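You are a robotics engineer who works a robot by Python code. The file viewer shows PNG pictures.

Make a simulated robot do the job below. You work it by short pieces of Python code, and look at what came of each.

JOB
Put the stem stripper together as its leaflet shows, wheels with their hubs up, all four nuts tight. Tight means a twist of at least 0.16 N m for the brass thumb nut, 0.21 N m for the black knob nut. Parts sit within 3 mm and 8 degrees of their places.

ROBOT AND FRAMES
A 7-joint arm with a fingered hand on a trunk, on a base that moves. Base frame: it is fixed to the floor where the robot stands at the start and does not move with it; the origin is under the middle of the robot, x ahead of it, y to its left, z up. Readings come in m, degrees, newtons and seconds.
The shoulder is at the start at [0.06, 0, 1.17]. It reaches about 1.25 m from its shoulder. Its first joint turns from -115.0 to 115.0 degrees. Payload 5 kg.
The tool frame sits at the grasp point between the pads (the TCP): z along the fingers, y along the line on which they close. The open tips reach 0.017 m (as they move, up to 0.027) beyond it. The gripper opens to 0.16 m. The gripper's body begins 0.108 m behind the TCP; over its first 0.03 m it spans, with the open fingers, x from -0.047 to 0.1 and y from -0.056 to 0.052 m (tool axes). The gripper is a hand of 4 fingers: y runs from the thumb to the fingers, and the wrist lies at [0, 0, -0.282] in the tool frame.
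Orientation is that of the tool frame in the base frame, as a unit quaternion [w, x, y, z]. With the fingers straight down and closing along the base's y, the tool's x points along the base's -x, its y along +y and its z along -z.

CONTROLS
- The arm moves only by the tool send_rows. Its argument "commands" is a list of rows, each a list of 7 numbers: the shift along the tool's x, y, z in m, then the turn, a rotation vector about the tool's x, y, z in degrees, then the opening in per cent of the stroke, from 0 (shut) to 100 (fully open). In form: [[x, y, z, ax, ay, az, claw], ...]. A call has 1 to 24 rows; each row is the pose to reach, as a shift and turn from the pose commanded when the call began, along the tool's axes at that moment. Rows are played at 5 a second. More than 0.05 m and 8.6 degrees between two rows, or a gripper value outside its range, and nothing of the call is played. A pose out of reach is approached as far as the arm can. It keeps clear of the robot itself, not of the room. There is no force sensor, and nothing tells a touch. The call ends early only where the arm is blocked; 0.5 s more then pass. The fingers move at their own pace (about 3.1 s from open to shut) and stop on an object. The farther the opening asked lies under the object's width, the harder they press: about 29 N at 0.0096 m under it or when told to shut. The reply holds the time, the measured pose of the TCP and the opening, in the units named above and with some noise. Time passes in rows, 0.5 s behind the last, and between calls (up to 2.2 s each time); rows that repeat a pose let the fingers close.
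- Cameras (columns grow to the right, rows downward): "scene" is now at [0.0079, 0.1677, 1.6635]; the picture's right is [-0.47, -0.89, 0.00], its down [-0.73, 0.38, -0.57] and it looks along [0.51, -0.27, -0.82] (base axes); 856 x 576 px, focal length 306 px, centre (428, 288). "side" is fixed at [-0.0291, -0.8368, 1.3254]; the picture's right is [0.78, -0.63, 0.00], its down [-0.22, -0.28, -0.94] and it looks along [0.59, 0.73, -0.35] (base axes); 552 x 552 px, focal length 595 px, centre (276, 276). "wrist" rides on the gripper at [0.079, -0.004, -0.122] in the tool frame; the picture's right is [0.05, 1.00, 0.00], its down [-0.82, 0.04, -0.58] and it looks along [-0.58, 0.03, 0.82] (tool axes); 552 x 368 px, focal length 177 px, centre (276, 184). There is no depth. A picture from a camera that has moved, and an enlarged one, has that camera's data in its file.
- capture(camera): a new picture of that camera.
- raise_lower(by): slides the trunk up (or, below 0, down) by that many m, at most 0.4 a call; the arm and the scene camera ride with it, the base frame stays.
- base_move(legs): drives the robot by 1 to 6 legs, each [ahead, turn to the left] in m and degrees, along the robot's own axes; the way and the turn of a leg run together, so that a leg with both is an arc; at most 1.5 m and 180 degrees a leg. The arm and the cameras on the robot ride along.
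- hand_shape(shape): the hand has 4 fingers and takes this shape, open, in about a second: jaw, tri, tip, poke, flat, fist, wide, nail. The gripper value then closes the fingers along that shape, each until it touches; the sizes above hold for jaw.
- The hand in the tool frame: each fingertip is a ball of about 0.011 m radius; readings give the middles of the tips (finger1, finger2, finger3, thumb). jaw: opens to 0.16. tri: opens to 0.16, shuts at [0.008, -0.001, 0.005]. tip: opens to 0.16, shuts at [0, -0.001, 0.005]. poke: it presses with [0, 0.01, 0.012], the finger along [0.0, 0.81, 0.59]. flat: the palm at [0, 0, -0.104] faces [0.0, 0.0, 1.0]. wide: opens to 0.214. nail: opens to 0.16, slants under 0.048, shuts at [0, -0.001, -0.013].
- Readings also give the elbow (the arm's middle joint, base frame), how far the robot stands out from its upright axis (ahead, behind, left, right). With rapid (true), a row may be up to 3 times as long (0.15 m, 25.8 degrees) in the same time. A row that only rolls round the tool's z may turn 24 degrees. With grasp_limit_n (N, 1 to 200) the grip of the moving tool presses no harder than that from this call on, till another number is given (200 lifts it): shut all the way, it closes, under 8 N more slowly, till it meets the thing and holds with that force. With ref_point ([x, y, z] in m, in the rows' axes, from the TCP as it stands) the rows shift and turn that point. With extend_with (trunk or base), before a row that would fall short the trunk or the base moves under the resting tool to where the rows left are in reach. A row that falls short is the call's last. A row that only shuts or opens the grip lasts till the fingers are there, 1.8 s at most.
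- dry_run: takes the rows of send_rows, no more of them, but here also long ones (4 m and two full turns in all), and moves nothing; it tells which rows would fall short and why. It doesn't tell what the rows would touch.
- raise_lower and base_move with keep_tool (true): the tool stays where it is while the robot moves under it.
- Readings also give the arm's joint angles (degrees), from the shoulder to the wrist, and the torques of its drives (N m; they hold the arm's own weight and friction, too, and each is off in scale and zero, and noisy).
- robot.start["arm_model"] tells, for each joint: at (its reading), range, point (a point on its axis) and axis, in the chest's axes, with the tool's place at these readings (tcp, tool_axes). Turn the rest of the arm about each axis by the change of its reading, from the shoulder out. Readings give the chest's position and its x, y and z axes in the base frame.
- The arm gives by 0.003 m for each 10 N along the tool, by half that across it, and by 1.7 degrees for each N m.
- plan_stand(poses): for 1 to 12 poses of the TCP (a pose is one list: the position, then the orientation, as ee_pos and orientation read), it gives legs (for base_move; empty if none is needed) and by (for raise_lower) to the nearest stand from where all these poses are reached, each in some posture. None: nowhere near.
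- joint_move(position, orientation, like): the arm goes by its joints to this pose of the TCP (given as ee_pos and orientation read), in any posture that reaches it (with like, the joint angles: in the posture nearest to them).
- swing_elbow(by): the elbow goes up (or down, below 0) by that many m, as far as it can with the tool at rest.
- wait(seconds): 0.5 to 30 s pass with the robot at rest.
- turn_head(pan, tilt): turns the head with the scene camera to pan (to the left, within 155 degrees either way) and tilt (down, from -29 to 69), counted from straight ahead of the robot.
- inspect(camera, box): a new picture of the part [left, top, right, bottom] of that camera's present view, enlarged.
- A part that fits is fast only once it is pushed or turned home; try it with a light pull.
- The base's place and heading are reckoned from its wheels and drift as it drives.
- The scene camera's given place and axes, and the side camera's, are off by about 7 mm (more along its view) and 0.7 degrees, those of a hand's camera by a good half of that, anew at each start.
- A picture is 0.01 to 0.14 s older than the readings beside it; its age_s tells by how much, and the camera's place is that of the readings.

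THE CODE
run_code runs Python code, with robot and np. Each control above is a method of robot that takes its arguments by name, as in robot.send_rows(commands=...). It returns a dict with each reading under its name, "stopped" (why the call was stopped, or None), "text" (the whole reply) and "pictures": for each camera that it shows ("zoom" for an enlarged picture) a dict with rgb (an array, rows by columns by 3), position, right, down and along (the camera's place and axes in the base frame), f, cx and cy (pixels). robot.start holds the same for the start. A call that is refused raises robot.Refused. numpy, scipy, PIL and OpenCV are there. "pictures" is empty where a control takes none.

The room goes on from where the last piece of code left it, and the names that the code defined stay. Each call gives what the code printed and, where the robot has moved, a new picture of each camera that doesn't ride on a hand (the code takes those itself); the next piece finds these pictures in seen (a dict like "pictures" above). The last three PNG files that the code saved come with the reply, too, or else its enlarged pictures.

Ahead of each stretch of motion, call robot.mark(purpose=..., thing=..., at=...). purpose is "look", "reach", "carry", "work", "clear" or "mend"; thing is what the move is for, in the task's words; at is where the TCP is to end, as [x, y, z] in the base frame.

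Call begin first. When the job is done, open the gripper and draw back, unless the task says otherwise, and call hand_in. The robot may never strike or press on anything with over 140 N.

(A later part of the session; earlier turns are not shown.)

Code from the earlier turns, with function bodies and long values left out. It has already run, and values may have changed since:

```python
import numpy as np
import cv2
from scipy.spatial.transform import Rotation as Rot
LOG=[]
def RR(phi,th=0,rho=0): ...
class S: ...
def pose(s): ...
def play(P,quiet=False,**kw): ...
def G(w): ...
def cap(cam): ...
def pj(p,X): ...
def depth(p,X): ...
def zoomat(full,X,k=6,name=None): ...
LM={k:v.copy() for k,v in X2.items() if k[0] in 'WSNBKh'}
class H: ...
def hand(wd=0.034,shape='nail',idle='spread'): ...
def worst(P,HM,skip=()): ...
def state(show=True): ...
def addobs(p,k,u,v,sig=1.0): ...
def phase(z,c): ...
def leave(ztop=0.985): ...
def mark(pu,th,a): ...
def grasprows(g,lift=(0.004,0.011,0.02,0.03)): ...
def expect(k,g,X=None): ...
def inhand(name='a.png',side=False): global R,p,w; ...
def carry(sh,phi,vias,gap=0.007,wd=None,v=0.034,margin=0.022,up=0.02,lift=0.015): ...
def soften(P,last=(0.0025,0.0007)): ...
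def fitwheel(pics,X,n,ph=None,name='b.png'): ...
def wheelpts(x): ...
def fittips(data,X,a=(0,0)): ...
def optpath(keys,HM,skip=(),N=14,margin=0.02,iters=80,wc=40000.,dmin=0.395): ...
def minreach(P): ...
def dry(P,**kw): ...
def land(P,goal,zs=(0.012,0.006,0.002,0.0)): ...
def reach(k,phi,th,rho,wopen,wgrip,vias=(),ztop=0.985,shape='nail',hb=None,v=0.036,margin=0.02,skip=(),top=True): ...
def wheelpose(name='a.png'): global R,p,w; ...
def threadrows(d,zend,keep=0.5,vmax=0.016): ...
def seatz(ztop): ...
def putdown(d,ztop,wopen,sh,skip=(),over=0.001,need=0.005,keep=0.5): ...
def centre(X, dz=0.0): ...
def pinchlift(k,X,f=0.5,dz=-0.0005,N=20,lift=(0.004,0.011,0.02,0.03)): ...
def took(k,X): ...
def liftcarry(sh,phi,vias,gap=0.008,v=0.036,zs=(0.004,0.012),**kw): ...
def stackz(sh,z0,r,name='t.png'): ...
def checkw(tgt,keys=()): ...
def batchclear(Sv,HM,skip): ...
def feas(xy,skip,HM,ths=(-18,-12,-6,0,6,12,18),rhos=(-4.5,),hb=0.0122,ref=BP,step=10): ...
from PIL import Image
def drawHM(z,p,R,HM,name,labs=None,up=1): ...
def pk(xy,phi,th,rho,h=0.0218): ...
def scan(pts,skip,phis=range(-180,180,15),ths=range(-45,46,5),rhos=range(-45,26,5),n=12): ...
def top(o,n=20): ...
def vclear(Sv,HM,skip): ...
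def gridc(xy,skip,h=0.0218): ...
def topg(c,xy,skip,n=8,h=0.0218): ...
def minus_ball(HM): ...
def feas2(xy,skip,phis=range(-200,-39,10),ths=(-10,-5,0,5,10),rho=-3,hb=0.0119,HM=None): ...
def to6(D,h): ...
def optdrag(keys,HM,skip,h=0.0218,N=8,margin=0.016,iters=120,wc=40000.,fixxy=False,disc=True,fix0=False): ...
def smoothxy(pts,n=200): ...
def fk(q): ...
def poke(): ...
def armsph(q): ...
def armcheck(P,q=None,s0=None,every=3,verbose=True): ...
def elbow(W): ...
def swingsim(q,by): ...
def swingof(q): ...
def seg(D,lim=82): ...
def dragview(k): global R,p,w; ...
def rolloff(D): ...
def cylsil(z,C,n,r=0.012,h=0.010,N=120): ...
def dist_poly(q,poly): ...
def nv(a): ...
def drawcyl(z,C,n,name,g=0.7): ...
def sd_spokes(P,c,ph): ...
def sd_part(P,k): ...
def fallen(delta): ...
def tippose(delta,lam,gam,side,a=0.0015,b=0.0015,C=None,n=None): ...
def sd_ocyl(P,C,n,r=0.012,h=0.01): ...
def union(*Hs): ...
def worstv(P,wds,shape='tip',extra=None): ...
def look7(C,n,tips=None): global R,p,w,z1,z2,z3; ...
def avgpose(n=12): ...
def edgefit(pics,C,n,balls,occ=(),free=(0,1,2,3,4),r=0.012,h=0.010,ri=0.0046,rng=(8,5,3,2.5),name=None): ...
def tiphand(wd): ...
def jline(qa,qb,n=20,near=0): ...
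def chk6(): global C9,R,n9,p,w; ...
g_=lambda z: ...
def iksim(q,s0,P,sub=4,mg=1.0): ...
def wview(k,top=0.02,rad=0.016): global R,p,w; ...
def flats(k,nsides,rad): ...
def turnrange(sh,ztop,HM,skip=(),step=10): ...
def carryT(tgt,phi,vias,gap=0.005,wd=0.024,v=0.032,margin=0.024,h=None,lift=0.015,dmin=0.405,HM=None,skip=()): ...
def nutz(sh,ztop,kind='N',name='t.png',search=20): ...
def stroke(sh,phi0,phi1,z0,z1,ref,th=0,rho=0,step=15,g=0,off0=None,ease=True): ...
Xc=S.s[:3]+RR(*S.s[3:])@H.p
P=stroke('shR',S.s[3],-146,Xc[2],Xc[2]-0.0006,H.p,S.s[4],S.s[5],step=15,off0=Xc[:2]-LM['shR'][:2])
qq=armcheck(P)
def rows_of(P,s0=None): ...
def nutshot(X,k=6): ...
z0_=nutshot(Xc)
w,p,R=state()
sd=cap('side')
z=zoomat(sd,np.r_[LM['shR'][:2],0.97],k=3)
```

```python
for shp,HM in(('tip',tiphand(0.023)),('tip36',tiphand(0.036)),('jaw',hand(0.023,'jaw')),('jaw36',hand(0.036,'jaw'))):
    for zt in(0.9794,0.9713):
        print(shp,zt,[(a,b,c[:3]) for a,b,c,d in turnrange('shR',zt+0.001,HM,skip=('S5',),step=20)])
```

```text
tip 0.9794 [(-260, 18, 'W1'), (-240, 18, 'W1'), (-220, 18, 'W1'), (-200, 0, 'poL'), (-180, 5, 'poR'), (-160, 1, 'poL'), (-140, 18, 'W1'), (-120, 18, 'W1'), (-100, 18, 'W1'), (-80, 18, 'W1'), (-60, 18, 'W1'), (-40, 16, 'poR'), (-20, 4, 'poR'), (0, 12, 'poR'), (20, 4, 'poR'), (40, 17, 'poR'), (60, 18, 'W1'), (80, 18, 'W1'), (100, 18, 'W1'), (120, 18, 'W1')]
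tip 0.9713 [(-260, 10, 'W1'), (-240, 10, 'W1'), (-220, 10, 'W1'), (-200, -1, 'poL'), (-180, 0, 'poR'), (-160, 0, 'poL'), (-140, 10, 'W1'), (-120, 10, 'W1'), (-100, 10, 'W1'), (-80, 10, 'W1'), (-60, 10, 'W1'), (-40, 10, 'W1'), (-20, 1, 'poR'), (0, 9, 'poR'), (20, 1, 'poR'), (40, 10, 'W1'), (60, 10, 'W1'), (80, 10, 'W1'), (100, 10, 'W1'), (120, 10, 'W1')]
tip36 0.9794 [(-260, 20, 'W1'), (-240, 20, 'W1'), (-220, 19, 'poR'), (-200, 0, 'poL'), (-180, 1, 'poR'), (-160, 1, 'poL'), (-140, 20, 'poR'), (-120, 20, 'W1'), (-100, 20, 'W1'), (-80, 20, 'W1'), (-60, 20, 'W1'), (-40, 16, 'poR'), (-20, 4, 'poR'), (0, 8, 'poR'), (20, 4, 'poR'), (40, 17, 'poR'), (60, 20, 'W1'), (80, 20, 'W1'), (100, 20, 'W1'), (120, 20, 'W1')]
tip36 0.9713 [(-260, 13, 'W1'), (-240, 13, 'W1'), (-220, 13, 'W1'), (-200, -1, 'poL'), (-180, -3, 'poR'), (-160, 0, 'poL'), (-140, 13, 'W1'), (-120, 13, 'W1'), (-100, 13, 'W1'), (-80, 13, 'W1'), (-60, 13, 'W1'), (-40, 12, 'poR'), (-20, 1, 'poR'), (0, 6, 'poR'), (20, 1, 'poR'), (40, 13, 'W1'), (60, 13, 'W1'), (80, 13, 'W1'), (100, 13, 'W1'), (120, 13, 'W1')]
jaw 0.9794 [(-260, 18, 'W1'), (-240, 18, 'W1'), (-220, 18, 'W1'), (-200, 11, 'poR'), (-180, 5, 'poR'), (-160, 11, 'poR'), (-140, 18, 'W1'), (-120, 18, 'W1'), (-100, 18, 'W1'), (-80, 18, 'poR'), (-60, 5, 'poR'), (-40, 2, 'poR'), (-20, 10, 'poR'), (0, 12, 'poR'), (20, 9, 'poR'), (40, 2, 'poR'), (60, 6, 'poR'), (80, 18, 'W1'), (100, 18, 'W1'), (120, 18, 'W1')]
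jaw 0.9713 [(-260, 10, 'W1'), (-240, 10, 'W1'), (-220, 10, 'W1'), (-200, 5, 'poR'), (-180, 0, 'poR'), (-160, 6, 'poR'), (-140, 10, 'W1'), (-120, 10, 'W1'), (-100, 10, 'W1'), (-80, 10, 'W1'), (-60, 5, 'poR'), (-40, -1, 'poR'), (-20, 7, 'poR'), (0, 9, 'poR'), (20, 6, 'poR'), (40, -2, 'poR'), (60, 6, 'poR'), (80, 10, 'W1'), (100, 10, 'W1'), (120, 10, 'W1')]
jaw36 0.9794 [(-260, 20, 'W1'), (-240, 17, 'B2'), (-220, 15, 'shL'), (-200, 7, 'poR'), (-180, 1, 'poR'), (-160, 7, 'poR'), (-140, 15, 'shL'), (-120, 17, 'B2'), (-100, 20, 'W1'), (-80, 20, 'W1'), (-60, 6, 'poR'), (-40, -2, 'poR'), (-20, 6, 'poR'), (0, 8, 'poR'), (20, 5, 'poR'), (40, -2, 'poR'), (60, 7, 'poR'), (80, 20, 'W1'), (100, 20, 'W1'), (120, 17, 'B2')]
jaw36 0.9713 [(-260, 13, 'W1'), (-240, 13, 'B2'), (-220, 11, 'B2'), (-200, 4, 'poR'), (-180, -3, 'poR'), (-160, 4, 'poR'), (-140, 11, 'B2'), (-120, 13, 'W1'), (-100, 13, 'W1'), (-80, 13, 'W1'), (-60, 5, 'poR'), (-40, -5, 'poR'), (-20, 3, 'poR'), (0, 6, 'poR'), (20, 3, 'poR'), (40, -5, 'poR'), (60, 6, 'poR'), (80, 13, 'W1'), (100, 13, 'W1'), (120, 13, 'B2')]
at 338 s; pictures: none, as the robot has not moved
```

```python
for r in LOG[-16:]:
    try: print(r['time'],r['shape'],r['grip_width'],r['fingertips'],r['joint torques'])
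    except Exception as e: print(e)
sd=cap('side');X=p+R@np.array([0,0.06,-0.03]);z=zoomat(sd,X,k=5);im=(255*(z['rgb']/255.)**0.6).astype('uint8')
A,lab=tiphand(0.023)
for a,l in zip(A,lab):
    if l=='f1' and a[0]>0:
        Y=p+R@a[:3];q=pj(z,Y[None])[0];cv2.circle(im,(int(q[0]),int(q[1])),int(a[3]*z['f']/depth(z,Y)),(255,0,0),1)
Image.fromarray(im).resize((1104,1104)).save('a.png')
```

```text
300.7 tip 0.0372 [[0.03, 0.124, -0.0135], [0.0, 0.031, 0.0073], [-0.0302, 0.1243, -0.0143], [0.0003, -0.0325, 0.0046]] [-1.86, -37.4, 18.47, -6.09, -0.19, 0.02, -0.37]
301.6 nail 0.159 [[0.03, 0.124, -0.0135], [-0.0001, 0.0897, 0.0074], [-0.0302, 0.1243, -0.0143], [0.0, -0.089, 0.0065]] [-1.98, -36.6, 18.36, -6.24, -0.06, -0.08, -0.43]
305.6 nail 0.0346 [[0.03, 0.124, -0.0135], [0.0004, 0.0271, -0.0105], [-0.0298, 0.124, -0.0133], [0.0005, -0.0296, -0.0143]] [-2.2, -38.36, 17.07, -2.54, -0.33, 0.08, -0.36]
307.6 nail 0.0186 [[0.0301, 0.1098, -0.0034], [-0.0004, 0.0165, -0.0121], [-0.0309, 0.1109, -0.0032], [0.0002, -0.0247, -0.0151]] [-1.67, -39.72, 17.48, -2.16, -0.08, 0.03, -0.37]
309.5 nail 0.0161 [[0.0302, 0.1004, 0.0023], [0.0003, 0.017, -0.0108], [-0.0297, 0.0992, 0.0022], [-0.0008, -0.0242, -0.0141]] [-1.76, -39.4, 18.54, -4.1, -0.03, -0.12, -0.42]
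313.6 nail 0.0164 [[0.0302, 0.1004, 0.0023], [0.0003, 0.017, -0.0108], [-0.0305, 0.0994, 0.0007], [-0.0008, -0.0242, -0.0141]] [-2.24, -39.56, 20.12, -7.41, -0.11, 0.2, -0.36]
316.8 nail 0.0346 [[0.0299, 0.1234, -0.0143], [-0.0003, 0.0282, -0.0128], [-0.0301, 0.1237, -0.0136], [0.0001, -0.0298, -0.0131]] [-2.0, -39.44, 20.29, -6.91, 0.02, 0.15, -0.42]
319.5 nail 0.0394 [[0.0291, 0.1254, -0.0151], [0.0002, 0.0314, -0.0125], [-0.0302, 0.1242, -0.0151], [0.0002, -0.0317, -0.0142]] [-2.21, -32.67, 16.68, -5.59, 0.02, 0.06, -0.39]
320.4 tip 0.1577 [[0.0291, 0.1254, -0.0151], [0.0005, 0.0866, 0.0067], [-0.0302, 0.1242, -0.0151], [-0.0005, -0.091, 0.0047]] [-2.12, -33.82, 17.14, -5.68, 0.08, -0.01, -0.41]
324.2 tip 0.0386 [[0.0291, 0.1254, -0.0151], [0.0005, 0.0288, 0.0059], [-0.0302, 0.1237, -0.0145], [0.0011, -0.0303, 0.0036]] [-2.58, -34.97, 15.1, -1.14, -0.05, 0.23, -0.36]
326.6 tip 0.0235 [[0.0302, 0.0993, 0.0024], [0.0004, 0.0197, 0.0062], [-0.0305, 0.1004, 0.0021], [0.0004, -0.0254, 0.0045]] [-2.95, -33.51, 15.59, -0.97, -0.15, 0.87, -0.41]
328.1 tip 0.0231 [[0.0297, 0.0948, 0.0044], [0.0004, 0.0197, 0.0062], [-0.0298, 0.0948, 0.0047], [0.0004, -0.0254, 0.0045]] [-1.53, -35.55, 17.04, -1.84, 0.13, 0.08, -0.42]
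331.7 tip 0.0231 [[0.0297, 0.0948, 0.0044], [0.0004, 0.0197, 0.0062], [-0.0298, 0.0948, 0.0047], [0.0004, -0.0254, 0.0045]] [-2.11, -39.67, 20.33, -8.1, 0.03, 0.04, -0.39]
333.0 tip 0.0231 [[0.0297, 0.0948, 0.0044], [0.0004, 0.0197, 0.0062], [-0.0298, 0.0948, 0.0047], [0.0004, -0.0254, 0.0045]] [-1.95, -39.87, 20.0, -7.9, -0.04, -0.01, -0.36]
333.7 tip 0.0231 [[0.0297, 0.0948, 0.0044], [0.0004, 0.0197, 0.0062], [-0.0298, 0.0948, 0.0047], [0.0004, -0.0254, 0.0045]] [-2.28, -39.29, 20.18, -7.78, 0.0, 0.07, -0.38]
337.6 tip 0.0232 [[0.0297, 0.0948, 0.0044], [0.0004, 0.0197, 0.0062], [-0.0298, 0.0948, 0.0047], [0.0002, -0.0249, 0.0035]] [-1.78, -38.57, 11.0, -12.49, 0.17, -0.36, -0.4]
at 338 s; pictures: a.png
```

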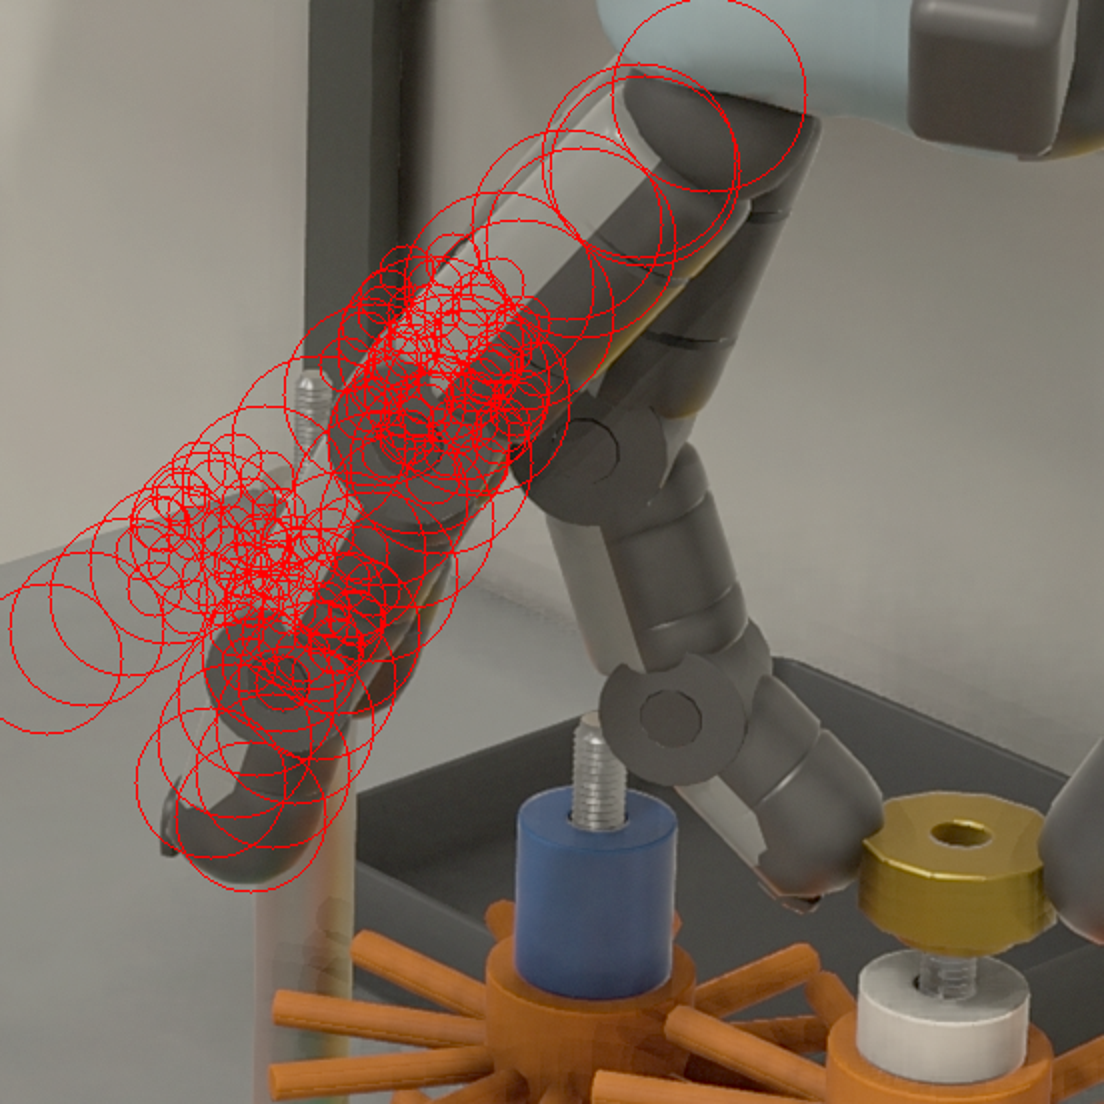

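```python
class T: pass
T.sh='shR';T.z=zt;T.ref=np.array([0,-0.0017,0.0022]);T.ax=LM['shR'][:2].copy()
def npose(phi,z,g,ref=None,th=0,rho=0):
    return np.r_[np.r_[T.ax,z]-RR(phi,th,rho)@(T.ref if ref is None else ref),phi,th,rho,g]
def prof(n):
    v=np.ones(n);v[0]=v[-1]=0.5;return np.cumsum(v)/v.sum()
def backrows(phi1,z,wd=0.036,step=22,s0=None):
    s0=S.s if s0 is None else s0;phi0=s0[3];n=int(np.ceil(abs(phi1-phi0)/step+1));u=prof(n)
    ref0=RR(*s0[3:6]).T@(np.r_[T.ax,z]-s0[:3])
    return np.array([np.r_[s0[:6],G(wd)]]+[npose(phi0+(phi1-phi0)*a,z,G(wd),ref0+(T.ref-ref0)*a,s0[4]*(1-a),s0[5]*(1-a)) for a in u])
def turnrows(phi0,phi1,z0,z1,step=18):
    n=int(np.ceil(abs(phi1-phi0)/step+1));return np.array([npose(phi0+(phi1-phi0)*a,z0+(z1-z0)*a,0) for a in prof(n)])
P=backrows(94,T.z);P=np.vstack([P,np.r_[P[-1,:6],0]])
print(P.round(4));worst(P[:-1],hand(0.036,'tip'),skip=('shR','S5'))
Q=turnrows(94,-146,T.z,T.z-0.001)
qq=armcheck(np.vstack([P,Q,backrows(94,T.z,s0=Q[-1]),Q,backrows(94,T.z,s0=Q[-1]),Q]))
print(qq[len(P)-1].round(0),qq[len(P)+len(Q)-1].round(0))
print(robot.dry_run(commands=rows_of(P))['text'])
```

```text
[[   0.5496   -0.3274    0.9831 -146.        0.0886   -2.4157   22.5   ]
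 [   0.5493   -0.3276    0.9827 -135.0909    0.0846   -2.3059   22.5   ]
 [   0.5487   -0.3282    0.9818 -113.2727    0.0765   -2.0863   22.5   ]
 [   0.5485   -0.329     0.9809  -91.4545    0.0685   -1.8667   22.5   ]
 [   0.5486   -0.3298    0.98    -69.6364    0.0604   -1.6471   22.5   ]
 [   0.5489   -0.3304    0.9792  -47.8182    0.0524   -1.4275   22.5   ]
 [   0.5495   -0.3309    0.9783  -26.        0.0443   -1.2079   22.5   ]
 [   0.5502   -0.3311    0.9774   -4.1818    0.0362   -0.9882   22.5   ]
 [   0.551    -0.3311    0.9765   17.6364    0.0282   -0.7686   22.5   ]
 [   0.5516   -0.3307    0.9757   39.4545    0.0201   -0.549    22.5   ]
 [   0.552    -0.3301    0.9748   61.2727    0.0121   -0.3294   22.5   ]
 [   0.5522   -0.3295    0.9739   83.0909    0.004    -0.1098   22.5   ]
 [   0.5522   -0.3291    0.9735   94.        0.       -0.       22.5   ]
 [   0.5522   -0.3291    0.9735   94.        0.       -0.        0.    ]]
rows 13 worst [('poR', 6, 'f2', 7.3), ('W1', 14, 'f2', 12.0), ('shL', 22, 'thumb', 7.3), ('B2', 23, 'thumb', 7.3), ('poL', 32, 'f3', 0.0)]
 arm: [('leaf', 214, 3), ('poR', 215, 69), ('shelf', 219, 69), ('shR', 245, 69)] end q [ 70.  37.  47. 114. 141. -45.  55.] elbow [ 0.2  -0.3   1.56] limit margin [24. 55. 64. 33. 18. 40. 10.] min|j6| 45 max step 21
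[  88.   67.   83.  114.  109.  -75. -162.] [ 69.  37.  45. 114. 143. -45.  54.]
every row is in reach
fingertips at the last pose, as now bent (base frame): [[0.645, -0.293, 0.969], [0.571, -0.328, 0.967], [0.649, -0.353, 0.968], [0.527, -0.331, 0.969]]
at 338 s; pictures: scene, side
```

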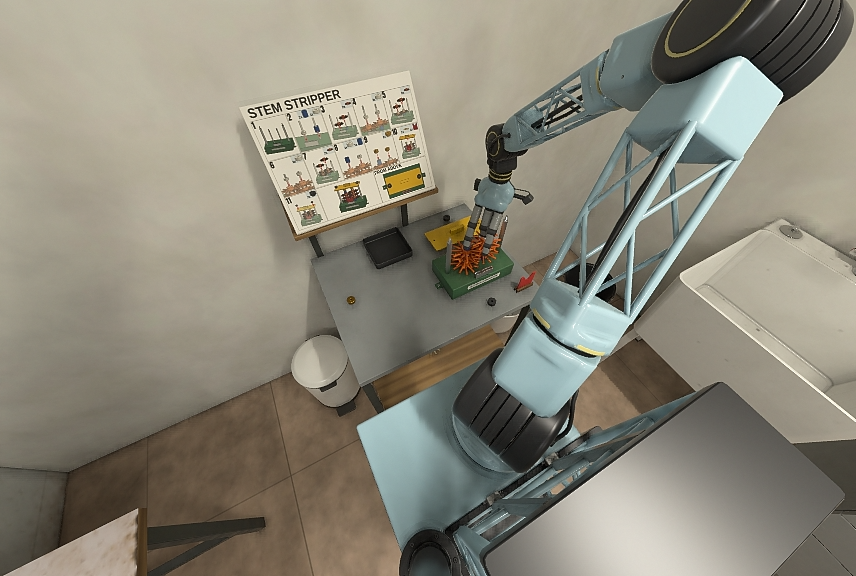

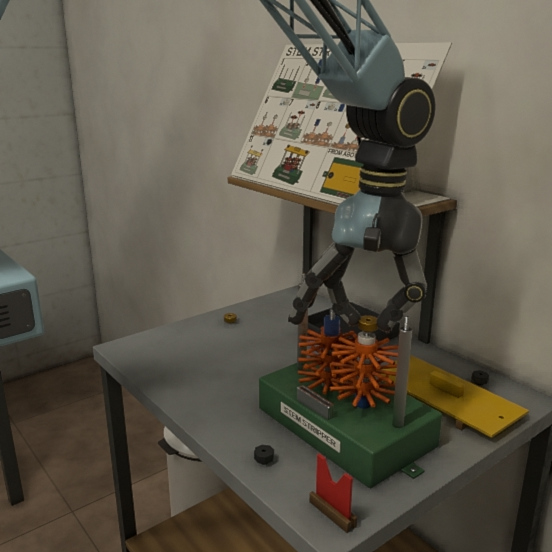

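```python
T.z=0.9795
P=backrows(94,T.z);P=np.vstack([P,np.r_[P[-1,:6],0]])
worst(P[:-1],hand(0.036,'tip'),skip=('shR','S5'));print(P[-1])
mark('work','brass thumb nut on the right shaft',P[-1])
r=play(P,rapid=True,grasp_limit_n=8)
w,p,R=state()
z1=nutz('shR',T.z,name='b.png')
z=zoomat(w,np.r_[T.ax,T.z],k=5);Image.fromarray(g_(z)).save('a.png')
```

```text
rows 13 worst [('poR', 8, 'f2', 7.3), ('W1', 21, 'f2', 12.0), ('shL', 24, 'thumb', 7.3), ('B2', 25, 'thumb', 7.3), ('poL', 32, 'f3', 0.0)]
[ 0.5522 -0.3291  0.9817 94.      0.     -0.      0.    ]
t 342.9 stopped None pos [0.5517, -0.3313, 0.9804] q [0.0, 0.682, 0.731, -0.002] w 0.0246
 tips [[0.0301, 0.1072, -0.001], [0.0009, 0.0207, 0.0064], [-0.0303, 0.1076, -0.0009], [0.0005, -0.0252, 0.0043]]
 j [87.7, 66.7, 83.0, 113.7, 109.0, -75.0, -162.0] tq [-1.96, -40.88, 20.83, -8.24, -0.06, -0.11, -0.42] chest 1.1764 elbow [0.1214, -0.4575, 1.37]
 err mm [-0.4932 -2.1832 -1.3   ] deg [-0.1677  0.1563 -0.0278]
cmd [ 0.5522 -0.3291  0.9817 94.      0.     -0.    ] read-cmd mm [-1.2 -0.6 -1.1] deg [-0.19  0.08 -0.08]
shR nut top - stud tip 4.9 mm lateral 0.05 q 0.69
at 343 s; pictures: scene, side, b.png, a.png
```

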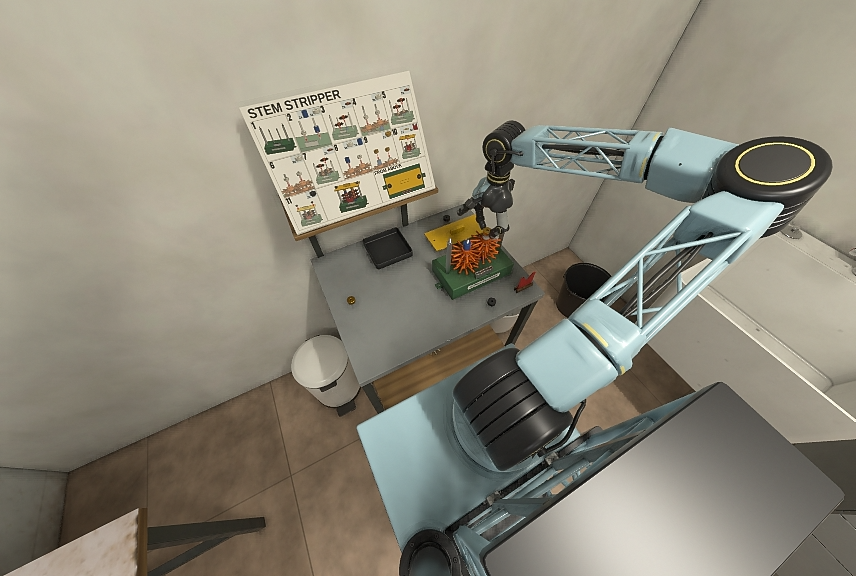

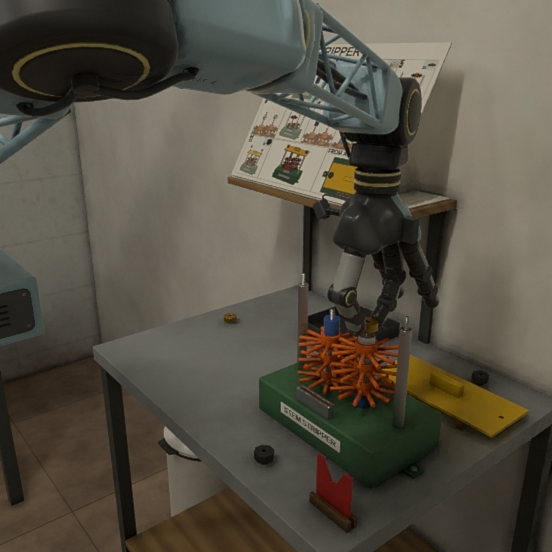

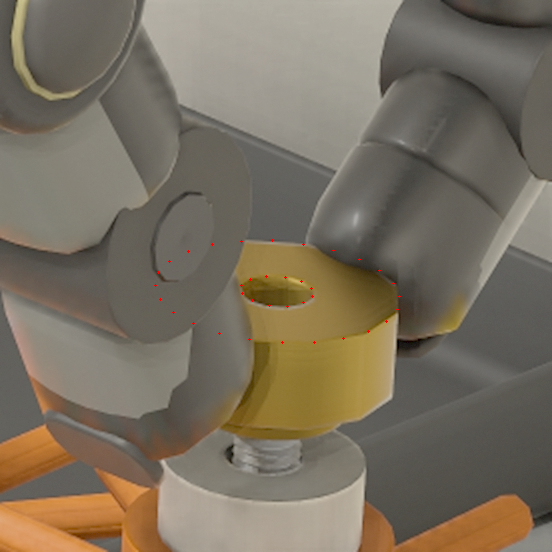

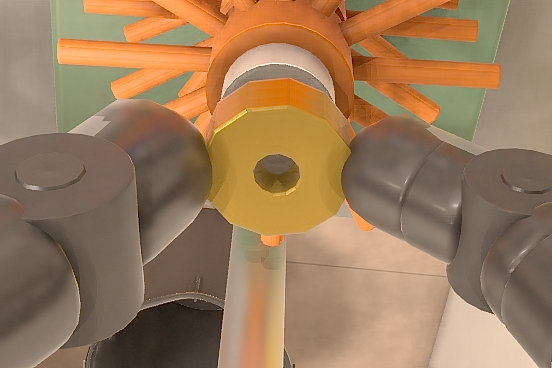

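```python
Q=turnrows(94,-146,0.9795,0.9783)
mark('work','brass thumb nut on the right shaft',Q[-1])
r=play(Q,rapid=True)
w,p,R=state()
z1=nutz('shR',0.9762,name='b.png')
z=zoomat(w,np.r_[T.ax,z1],k=5);Image.fromarray(g_(z)).save('a.png')
```

```text
t 346.4 stopped None pos [0.5487, -0.3278, 0.9793] q [0.002, -0.29, 0.957, 0.0] w 0.0245
 tips [[0.0304, 0.1037, 0.0011], [0.0004, 0.02, 0.0063], [-0.03, 0.0999, 0.0034], [0.0003, -0.0248, 0.0043]]
 j [69.6, 36.0, 45.5, 114.2, 143.8, -44.8, 53.6] tq [-1.2, -36.6, 10.3, -12.34, 0.1, -0.59, -0.46] chest 1.1764 elbow [0.1968, -0.2867, 1.5638]
 err mm [-0.8467  0.026  -1.2   ] deg [ 0.067  -0.2192 -0.2832]
cmd [   0.5495   -0.3278    0.9805 -146.        0.        0.    ] read-cmd mm [ 0.4 -0.6  0.3] deg [ 0.07 -0.21 -0.35]
shR nut top - stud tip 4.0 mm lateral 0.00 q 0.74
at 346 s; pictures: scene, side, b.png, a.png
```

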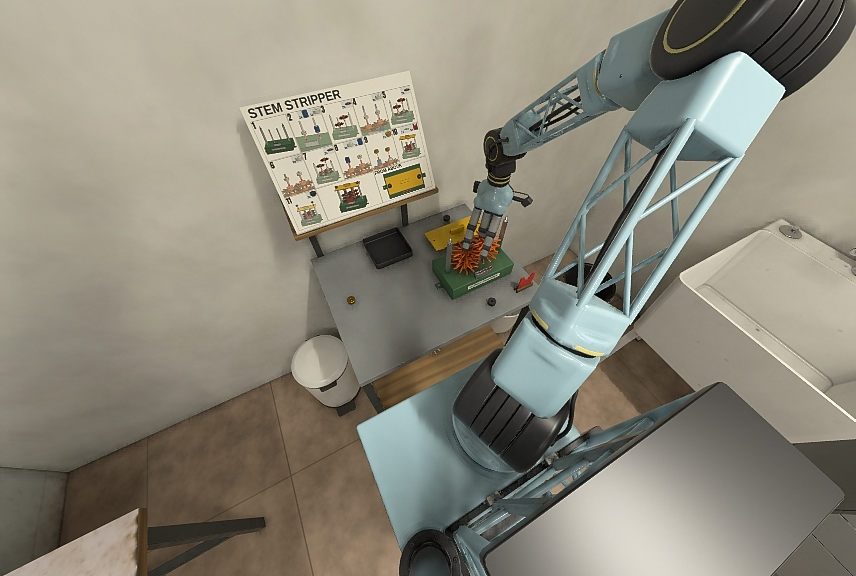

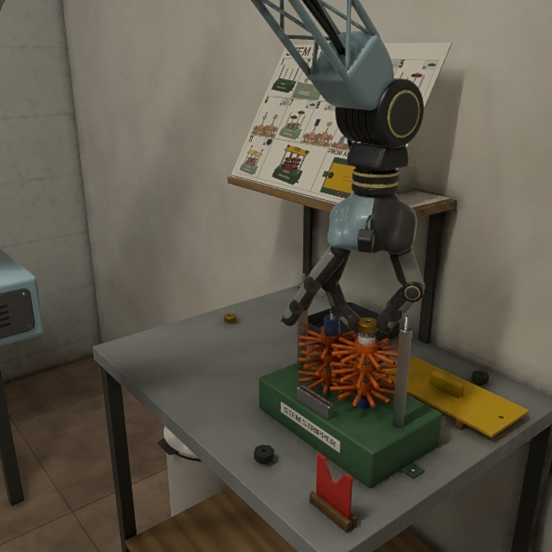

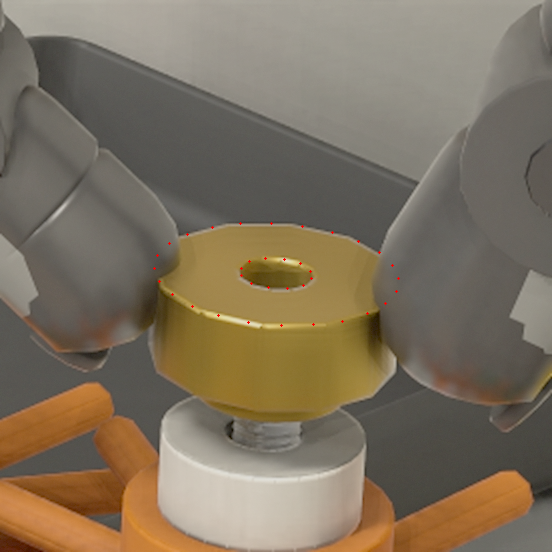

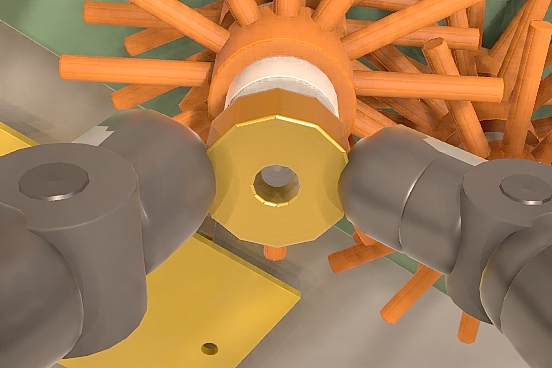

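```python
T.z=z1;T.ref=np.array([0,-0.0017,0.0030]);T.lead=0.00125
worst(turnrows(94,-146,0.9713,0.9713),hand(0.0245,'tip','relaxed'),skip=('shR','S5'))
worst(turnrows(94,-146,0.9713,0.9713),hand(0.036,'tip'),skip=('shR','S5'))
def cycle(phiA,phiB,N=8,thing='brass thumb nut on the right shaft',kind='N',wd=0.036,zmin=0,shots=None):
    P=backrows(phiA,T.z,wd=wd);P=np.vstack([P,np.r_[P[-1,:6],0]])
    z2=max(T.z-T.lead*(phiA-phiB)/360,zmin);Q=turnrows(phiA,phiB,T.z,z2)
    mark('work',thing,Q[-1])
    r=play(P,quiet=True,rapid=True,grasp_limit_n=N);print('grip',r['grip_width'],r['fingertips'],'j',r['joint angles'])
    a=zoomat(cap('wrist'),np.r_[T.ax,T.z],k=6)
    r=play(Q,quiet=True,rapid=True);print('end ',r['grip_width'],r['fingertips'],'j',r['joint angles'],'tq',r['joint torques'][-3:])
    b=zoomat(cap('wrist'),np.r_[T.ax,z2],k=6)
    if shots is not None: shots+=[g_(a),g_(b)]
    T.z=z2
sh_=[]
for i in range(2):
    cycle(94,-146,shots=sh_);zm=nutz('shR',T.z,name='b.png');print('expected %.1f'%((T.z-LM['shR'][2])*1000));T.z=(T.z+zm)/2
Image.fromarray(np.vstack([np.hstack(sh_[:2]),np.hstack(sh_[2:])])).save('a.png')
```

```text
rows 15 worst [('poR', 8, 'f1', 6.3), ('W1', 12, 'f2', 1.3), ('B2', 25, 'f3', 14.0), ('shL', 25, 'thumb', 6.0), ('S6', 32, 'f2', 1.3)]
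rows 15 worst [('poR', 4, 'f2', 5.0), ('W1', 15, 'f2', 9.7), ('shL', 21, 'thumb', 5.0), ('B2', 21, 'thumb', 5.0), ('S6', 34, 'f2', 9.7)]
grip 0.0246 [[0.03, 0.1138, -0.0062], [0.0001, 0.0217, 0.0062], [-0.03, 0.113, -0.0046], [0.0, -0.0258, 0.0038]] j [87.7, 67.3, 83.1, 113.8, 108.5, -75.3, -161.8]
end  0.0234 [[0.0304, 0.0952, 0.0038], [-0.0006, 0.0205, 0.0063], [-0.0299, 0.0956, 0.0042], [0.0, -0.0258, 0.0038]] j [70.2, 36.4, 46.4, 114.3, 142.9, -44.9, 54.4] tq [0.65, -0.72, -0.39]
shR nut top - stud tip 3.3 mm lateral 0.03 q 0.68
expected 3.2
grip 0.0251 [[0.03, 0.101, 0.0017], [-0.0006, 0.0212, 0.0056], [-0.0306, 0.1003, 0.0019], [0.0, -0.0258, 0.0038]] j [88.0, 67.8, 83.6, 113.9, 108.1, -75.6, -161.6]
end  0.025 [[0.0296, 0.0944, 0.0058], [-0.0006, 0.0197, 0.0056], [-0.0308, 0.0962, 0.0039], [-0.0001, -0.0243, 0.0039]] j [70.3, 36.6, 46.7, 114.2, 142.3, -45.2, 54.8] tq [0.46, -0.77, -0.44]
shR nut top - stud tip 2.5 mm lateral 0.02 q 0.72
expected 2.4
at 364 s; pictures: scene, side, b.png, a.png
```

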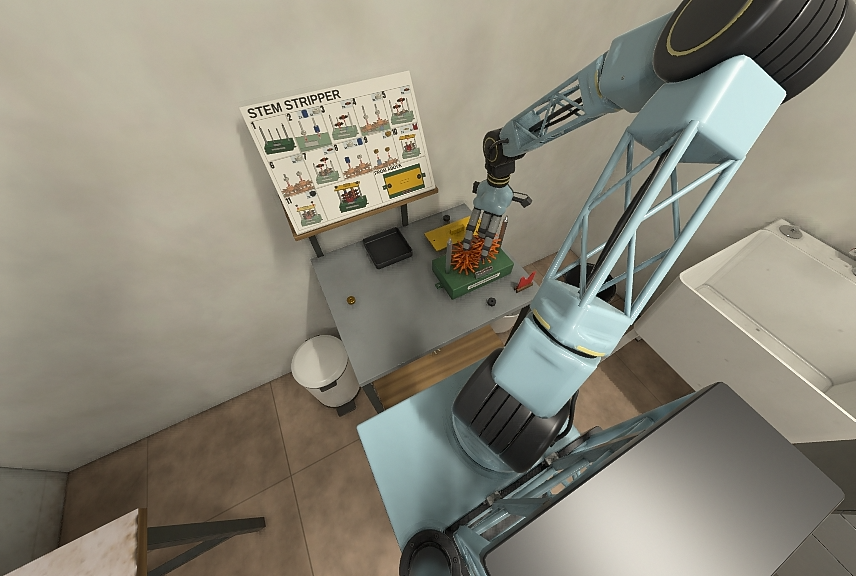

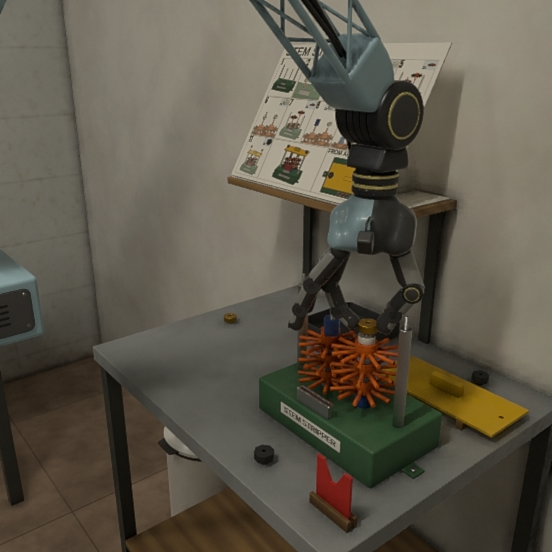

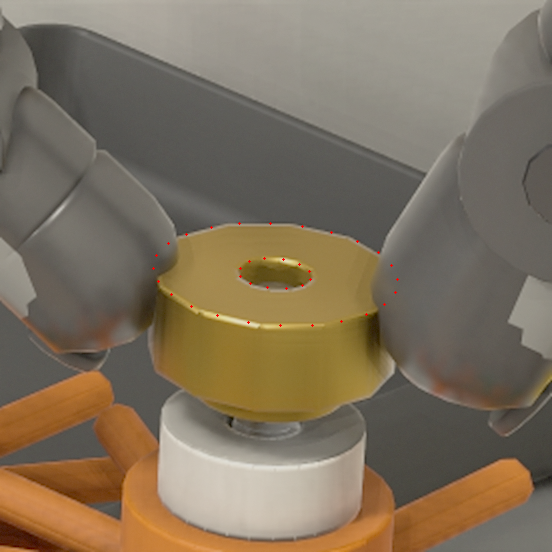

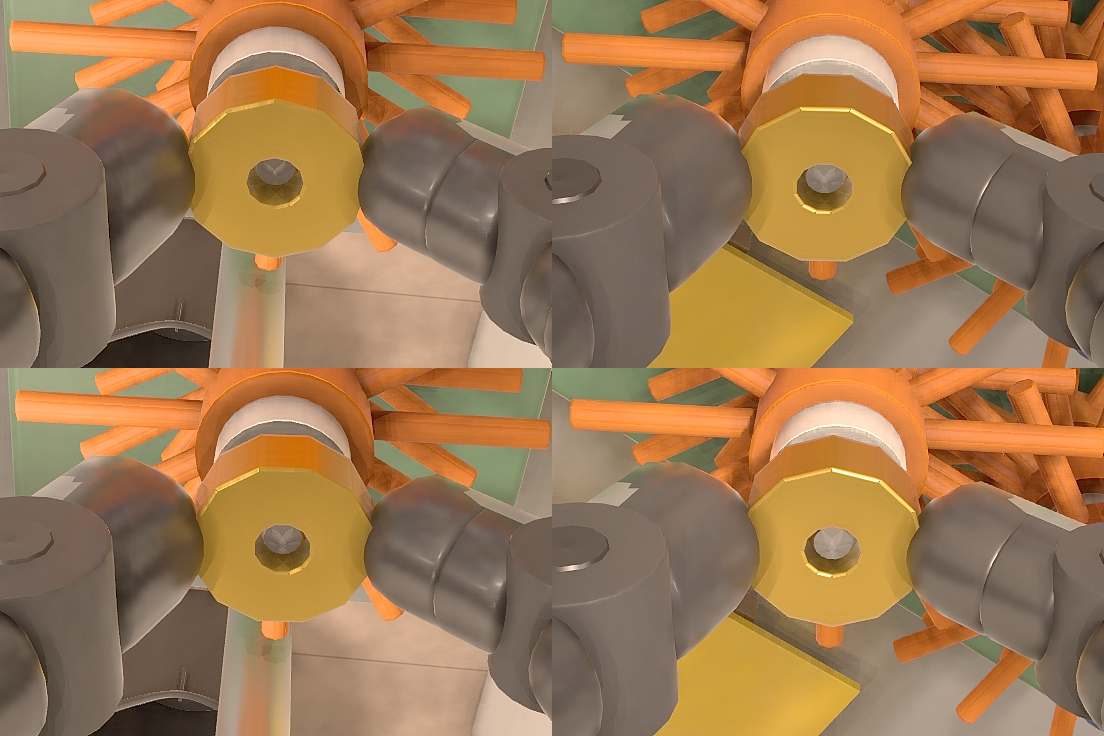

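```python
T.ref=np.array([0,-0.0020,0.0022])
worst(turnrows(94,-146,0.9713,0.9713),tiphand(0.0245),skip=('shR','S5'))
sh_=[]
for i in range(3):
    cycle(94,-146,shots=sh_);zm=nutz('shR',T.z,name='b.png');print('expected %.1f'%((T.z-LM['shR'][2])*1000));T.z=(T.z+zm)/2
Image.fromarray(np.vstack([np.hstack(sh_[-4:-2]),np.hstack(sh_[-2:])])).save('a.png')
```

```text
rows 15 worst [('poR', 3, 'f1', 6.3), ('W1', 12, 'f2', 1.3), ('B2', 18, 'f1', 14.0), ('shL', 20, 'f1', 14.0), ('S6', 32, 'f2', 0.3)]
grip 0.0241 [[0.0301, 0.1204, -0.0109], [0.0006, 0.0213, 0.0058], [-0.03, 0.1184, -0.0094], [-0.0003, -0.0271, 0.0043]] j [87.8, 67.8, 83.4, 114.0, 107.9, -75.3, -161.2]
end  0.0224 [[0.0301, 0.0944, 0.0047], [0.0006, 0.0197, 0.0061], [-0.0304, 0.0948, 0.004], [-0.0005, -0.025, 0.0043]] j [71.0, 37.2, 47.6, 114.3, 141.4, -45.4, 55.4] tq [0.29, -0.45, -0.47]
shR nut top - stud tip 1.7 mm lateral 0.02 q 0.69
expected 1.6
grip 0.0241 [[0.0302, 0.1212, -0.0108], [0.0003, 0.0208, 0.0058], [-0.0302, 0.1203, -0.0097], [0.0008, -0.0278, 0.0046]] j [87.8, 68.2, 83.8, 113.8, 107.7, -76.1, -161.2]
end  0.0239 [[0.03, 0.095, 0.0041], [0.0003, 0.0202, 0.0056], [-0.0304, 0.0953, 0.0045], [-0.0006, -0.0263, 0.0036]] j [71.0, 37.2, 47.7, 114.3, 141.3, -45.4, 55.8] tq [0.05, -0.69, -0.47]
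shR nut top - stud tip 0.5 mm lateral 0.22 q 0.54
expected 0.8
grip 0.0235 [[0.0291, 0.1093, -0.0034], [0.0, 0.0203, 0.006], [-0.0301, 0.1102, -0.0034], [-0.0006, -0.0263, 0.0036]] j [87.9, 68.5, 84.0, 113.9, 107.6, -76.1, -161.3]
end  0.0221 [[0.0299, 0.0951, 0.0043], [-0.0002, 0.0202, 0.0059], [-0.0301, 0.0953, 0.0041], [-0.0006, -0.0263, 0.0036]] j [71.2, 37.6, 48.0, 114.4, 140.6, -45.6, 56.4] tq [0.43, -1.04, -0.44]
shR nut top - stud tip 0.0 mm lateral 0.02 q 0.74
expected -0.2
at 389 s; pictures: scene, side, b.png, a.png
```

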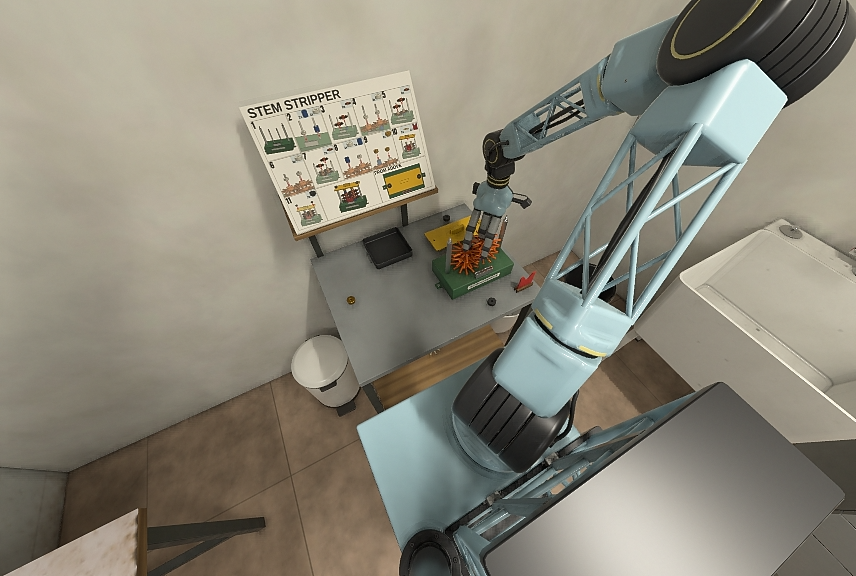

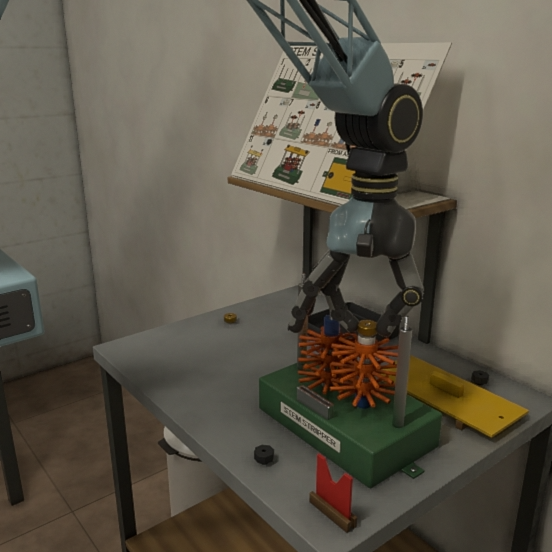

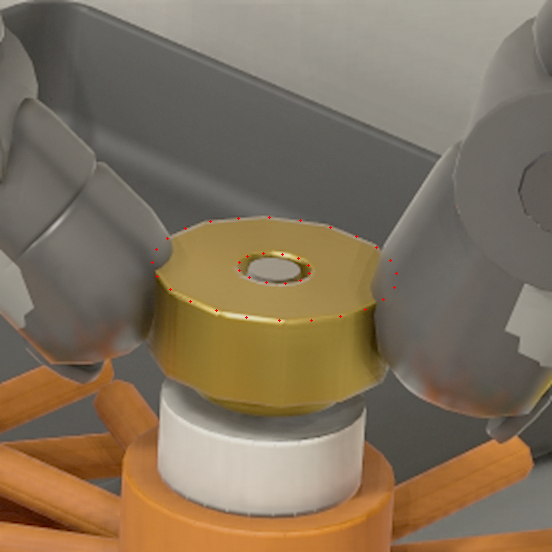

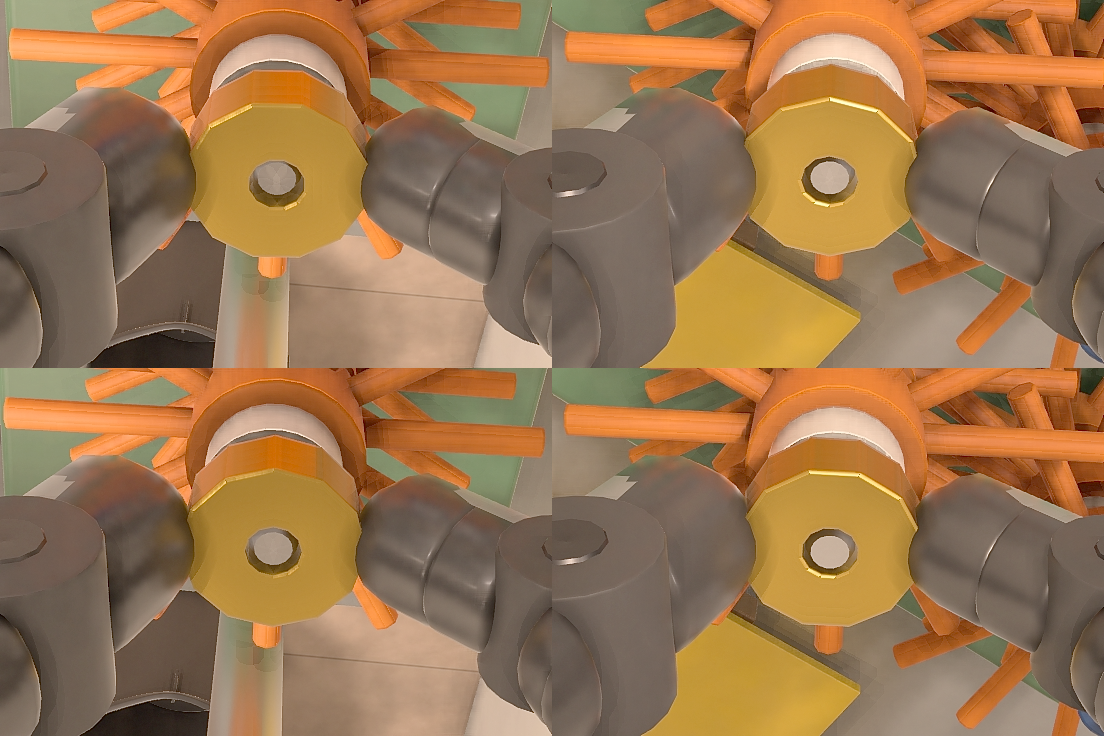

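```python
def tq(n=6):
    a=np.array([robot.capture(camera='wrist')['joint torques'] for i in range(n)]);print('j7',a[:,6],'mean %.3f'%a[:,6].mean(),'j5 %.2f j6 %.2f'%tuple(a[:,4:6].mean(0)));return a[:,6].mean()
tq()
sh_=[];T.z=LM['shR'][2]-0.0001
cycle(94,-146,shots=sh_);zm=nutz('shR',T.z,name='b.png');print('expected %.1f'%((T.z-LM['shR'][2])*1000));tq()
Image.fromarray(np.hstack(sh_)).save('a.png')
```

```text
Traceback (most recent call last):
  File "code269", line 3, in <module>
    tq()
    ~~^^
  File "code269", line 2, in tq
    a=np.array([robot.capture(camera='wrist')['joint torques'] for i in range(n)]);print('j7',a[:,6],'mean %.3f'%a[:,6].mean(),'j5 %.2f j6 %.2f'%tuple(a[:,4:6].mean(0)));return a[:,6].mean()
                ~~~~~~~~~~~~~~~~~~~~~~~~~~~~~^^^^^^^^^^^^^^^^^
KeyError: 'joint torques'
at 389 s; pictures: none, as the robot has not moved
```

```python
r=robot.capture(camera='wrist');print(r.keys());print(r['text'])
a=np.array([x['joint torques'][6] for x in LOG if 'joint torques' in x]);print(len(a),a.mean(),a.std(),a[-60:])
```

```text
dict_keys(['stopped', 'text', 'taken', 'pictures'])
taken
134 -0.40067164179104475 0.050419105612231535 [-0.35 -0.38 -0.44 -0.4  -0.44 -0.4  -0.44 -0.43 -0.35 -0.36 -0.26 -0.3  -0.35 -0.32 -0.27 -0.36 -0.36 -0.37 -0.43 -0.36 -0.38 -0.37 -0.41 -0.39 -0.4  -0.4
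 -0.39 -0.43 -0.46 -0.44 -0.47 -0.46 -0.37 -0.43 -0.36 -0.37 -0.42 -0.36 -0.42 -0.39 -0.41 -0.36 -0.41 -0.42 -0.39 -0.36 -0.38 -0.4  -0.42 -0.46 -0.39 -0.39
 -0.41 -0.44 -0.37 -0.47 -0.34 -0.47 -0.38 -0.44]
at 389 s; pictures: none, as the robot has not moved
```

```python
sh_=[];T.z=LM['shR'][2]-0.0001
cycle(94,-146,shots=sh_);zm=nutz('shR',T.z,name='b.png');print('expected %.1f'%((T.z-LM['shR'][2])*1000))
Image.fromarray(np.hstack(sh_)).save('a.png')
```

```text
grip 0.0245 [[0.0292, 0.1121, -0.0053], [0.0004, 0.0211, 0.006], [-0.03, 0.1124, -0.0054], [0.0004, -0.0273, 0.0039]] j [87.8, 68.6, 83.8, 113.9, 107.4, -76.1, -161.2]
end  0.0236 [[0.0297, 0.0948, 0.0038], [-0.0003, 0.0202, 0.0059], [-0.0302, 0.096, 0.004], [0.0003, -0.0263, 0.0034]] j [71.9, 38.1, 48.8, 114.3, 139.9, -45.9, 56.6] tq [0.14, -0.24, -0.24]
shR nut top - stud tip -0.2 mm lateral 0.00 q 0.74
expected -0.9
at 398 s; pictures: scene, side, b.png, a.png
```

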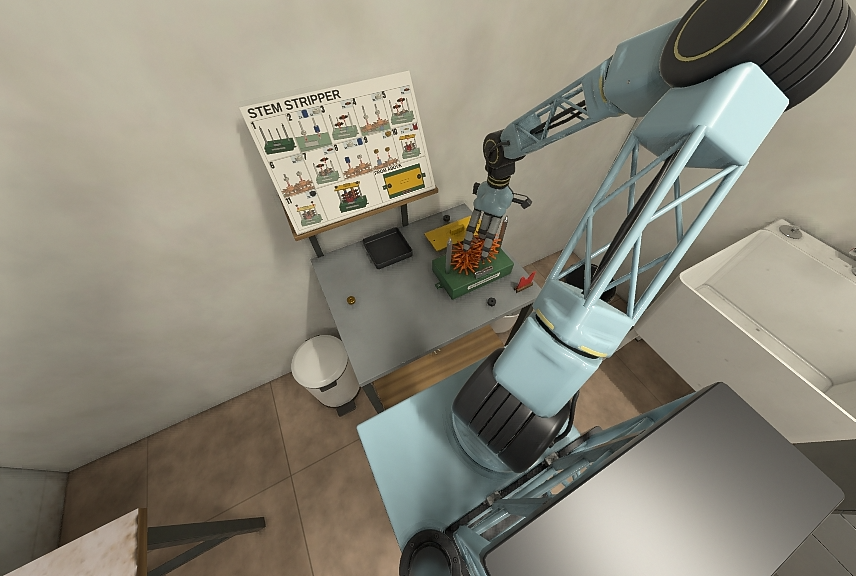

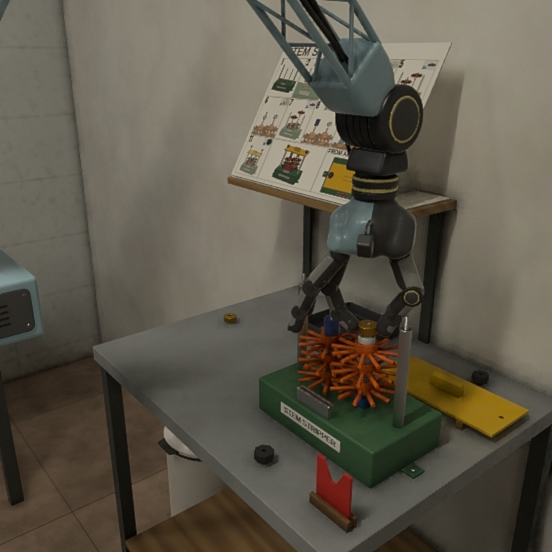

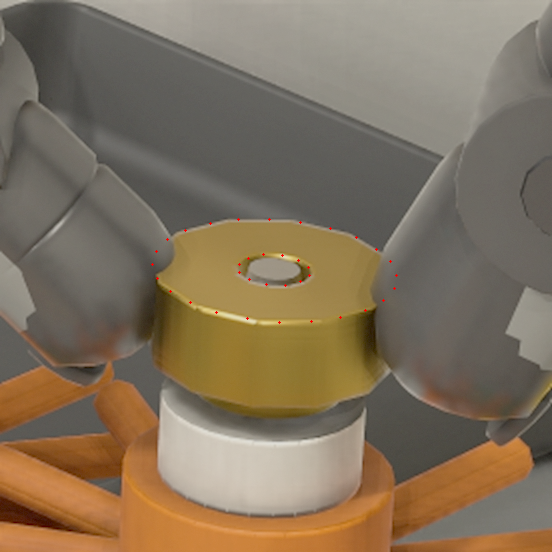

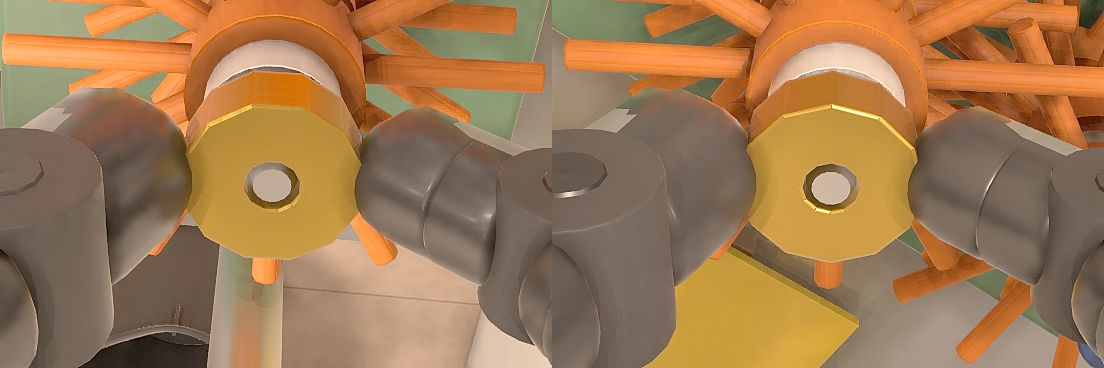

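```python
T.z=LM['shR'][2]-0.0002;T.ref=np.array([0,-0.0015,0.0003])
P=backrows(-100,T.z,step=16);P=np.vstack([P,np.r_[P[-1,:6],0],np.r_[P[-1,:6],0]]);Q=turnrows(-100,-140,T.z,T.z,step=8)
worst(Q,tiphand(0.023),skip=('shR','S5'))
mark('work','brass thumb nut on the right shaft',Q[-1])
r=play(P,rapid=True,grasp_limit_n=16)
a=zoomat(cap('wrist'),np.r_[T.ax,T.z],k=6);s1=zoomat(cap('side'),np.r_[T.ax,T.z-0.008],k=12)
r=play(Q)
b=zoomat(cap('wrist'),np.r_[T.ax,T.z],k=6);s2=zoomat(cap('side'),np.r_[T.ax,T.z-0.008],k=12)
Image.fromarray(np.hstack([g_(a),g_(b)])).save('a.png');Image.fromarray(np.hstack([g_(s1),g_(s2)])).save('c.png')
zm=nutz('shR',T.z,name='b.png')
```

```text
rows 6 worst [('W1', 10, 'f2', 0.3), ('poR', 19, 'thumb', 5.0), ('B2', 23, 'f1', 5.0), ('shL', 25, 'f1', 5.0), ('S6', 30, 'f2', 0.3)]
t 401.2 stopped None pos [0.55, -0.329, 0.9708] q [0.001, -0.643, 0.765, 0.0] w 0.0226
 tips [[0.0303, 0.1151, -0.0067], [-0.0003, 0.0202, 0.0059], [-0.031, 0.1144, -0.0072], [0.0002, -0.0232, 0.0041]]
 j [78.4, 44.2, 59.1, 114.2, 130.4, -51.7, 17.8] tq [-1.77, -37.3, 13.4, -11.26, 0.1, -0.8, -0.39] chest 1.1754 elbow [0.1693, -0.3474, 1.5159]
 err mm [ 0.9798 -0.0251 -1.6112] deg [ 0.0737 -0.0878  0.0956]
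t 402.9 stopped None pos [0.5512, -0.3266, 0.9725] q [0.0, -0.344, 0.939, 0.0] w 0.0219
 tips [[0.0293, 0.1005, 0.0029], [-0.0003, 0.0202, 0.0059], [-0.0302, 0.097, 0.0042], [0.0002, -0.0232, 0.0041]]
 j [72.8, 39.1, 50.6, 114.1, 138.2, -46.9, 51.6] tq [0.03, -38.04, 9.69, -10.56, -0.14, -1.29, -0.38] chest 1.1754 elbow [0.1911, -0.3127, 1.5454]
 err mm [1.6668 1.4863 0.0888] deg [0.     0.     0.2403]
shR nut top - stud tip -0.2 mm lateral 0.01 q 0.74
at 403 s; pictures: scene, side, a.png, c.png, b.png
```

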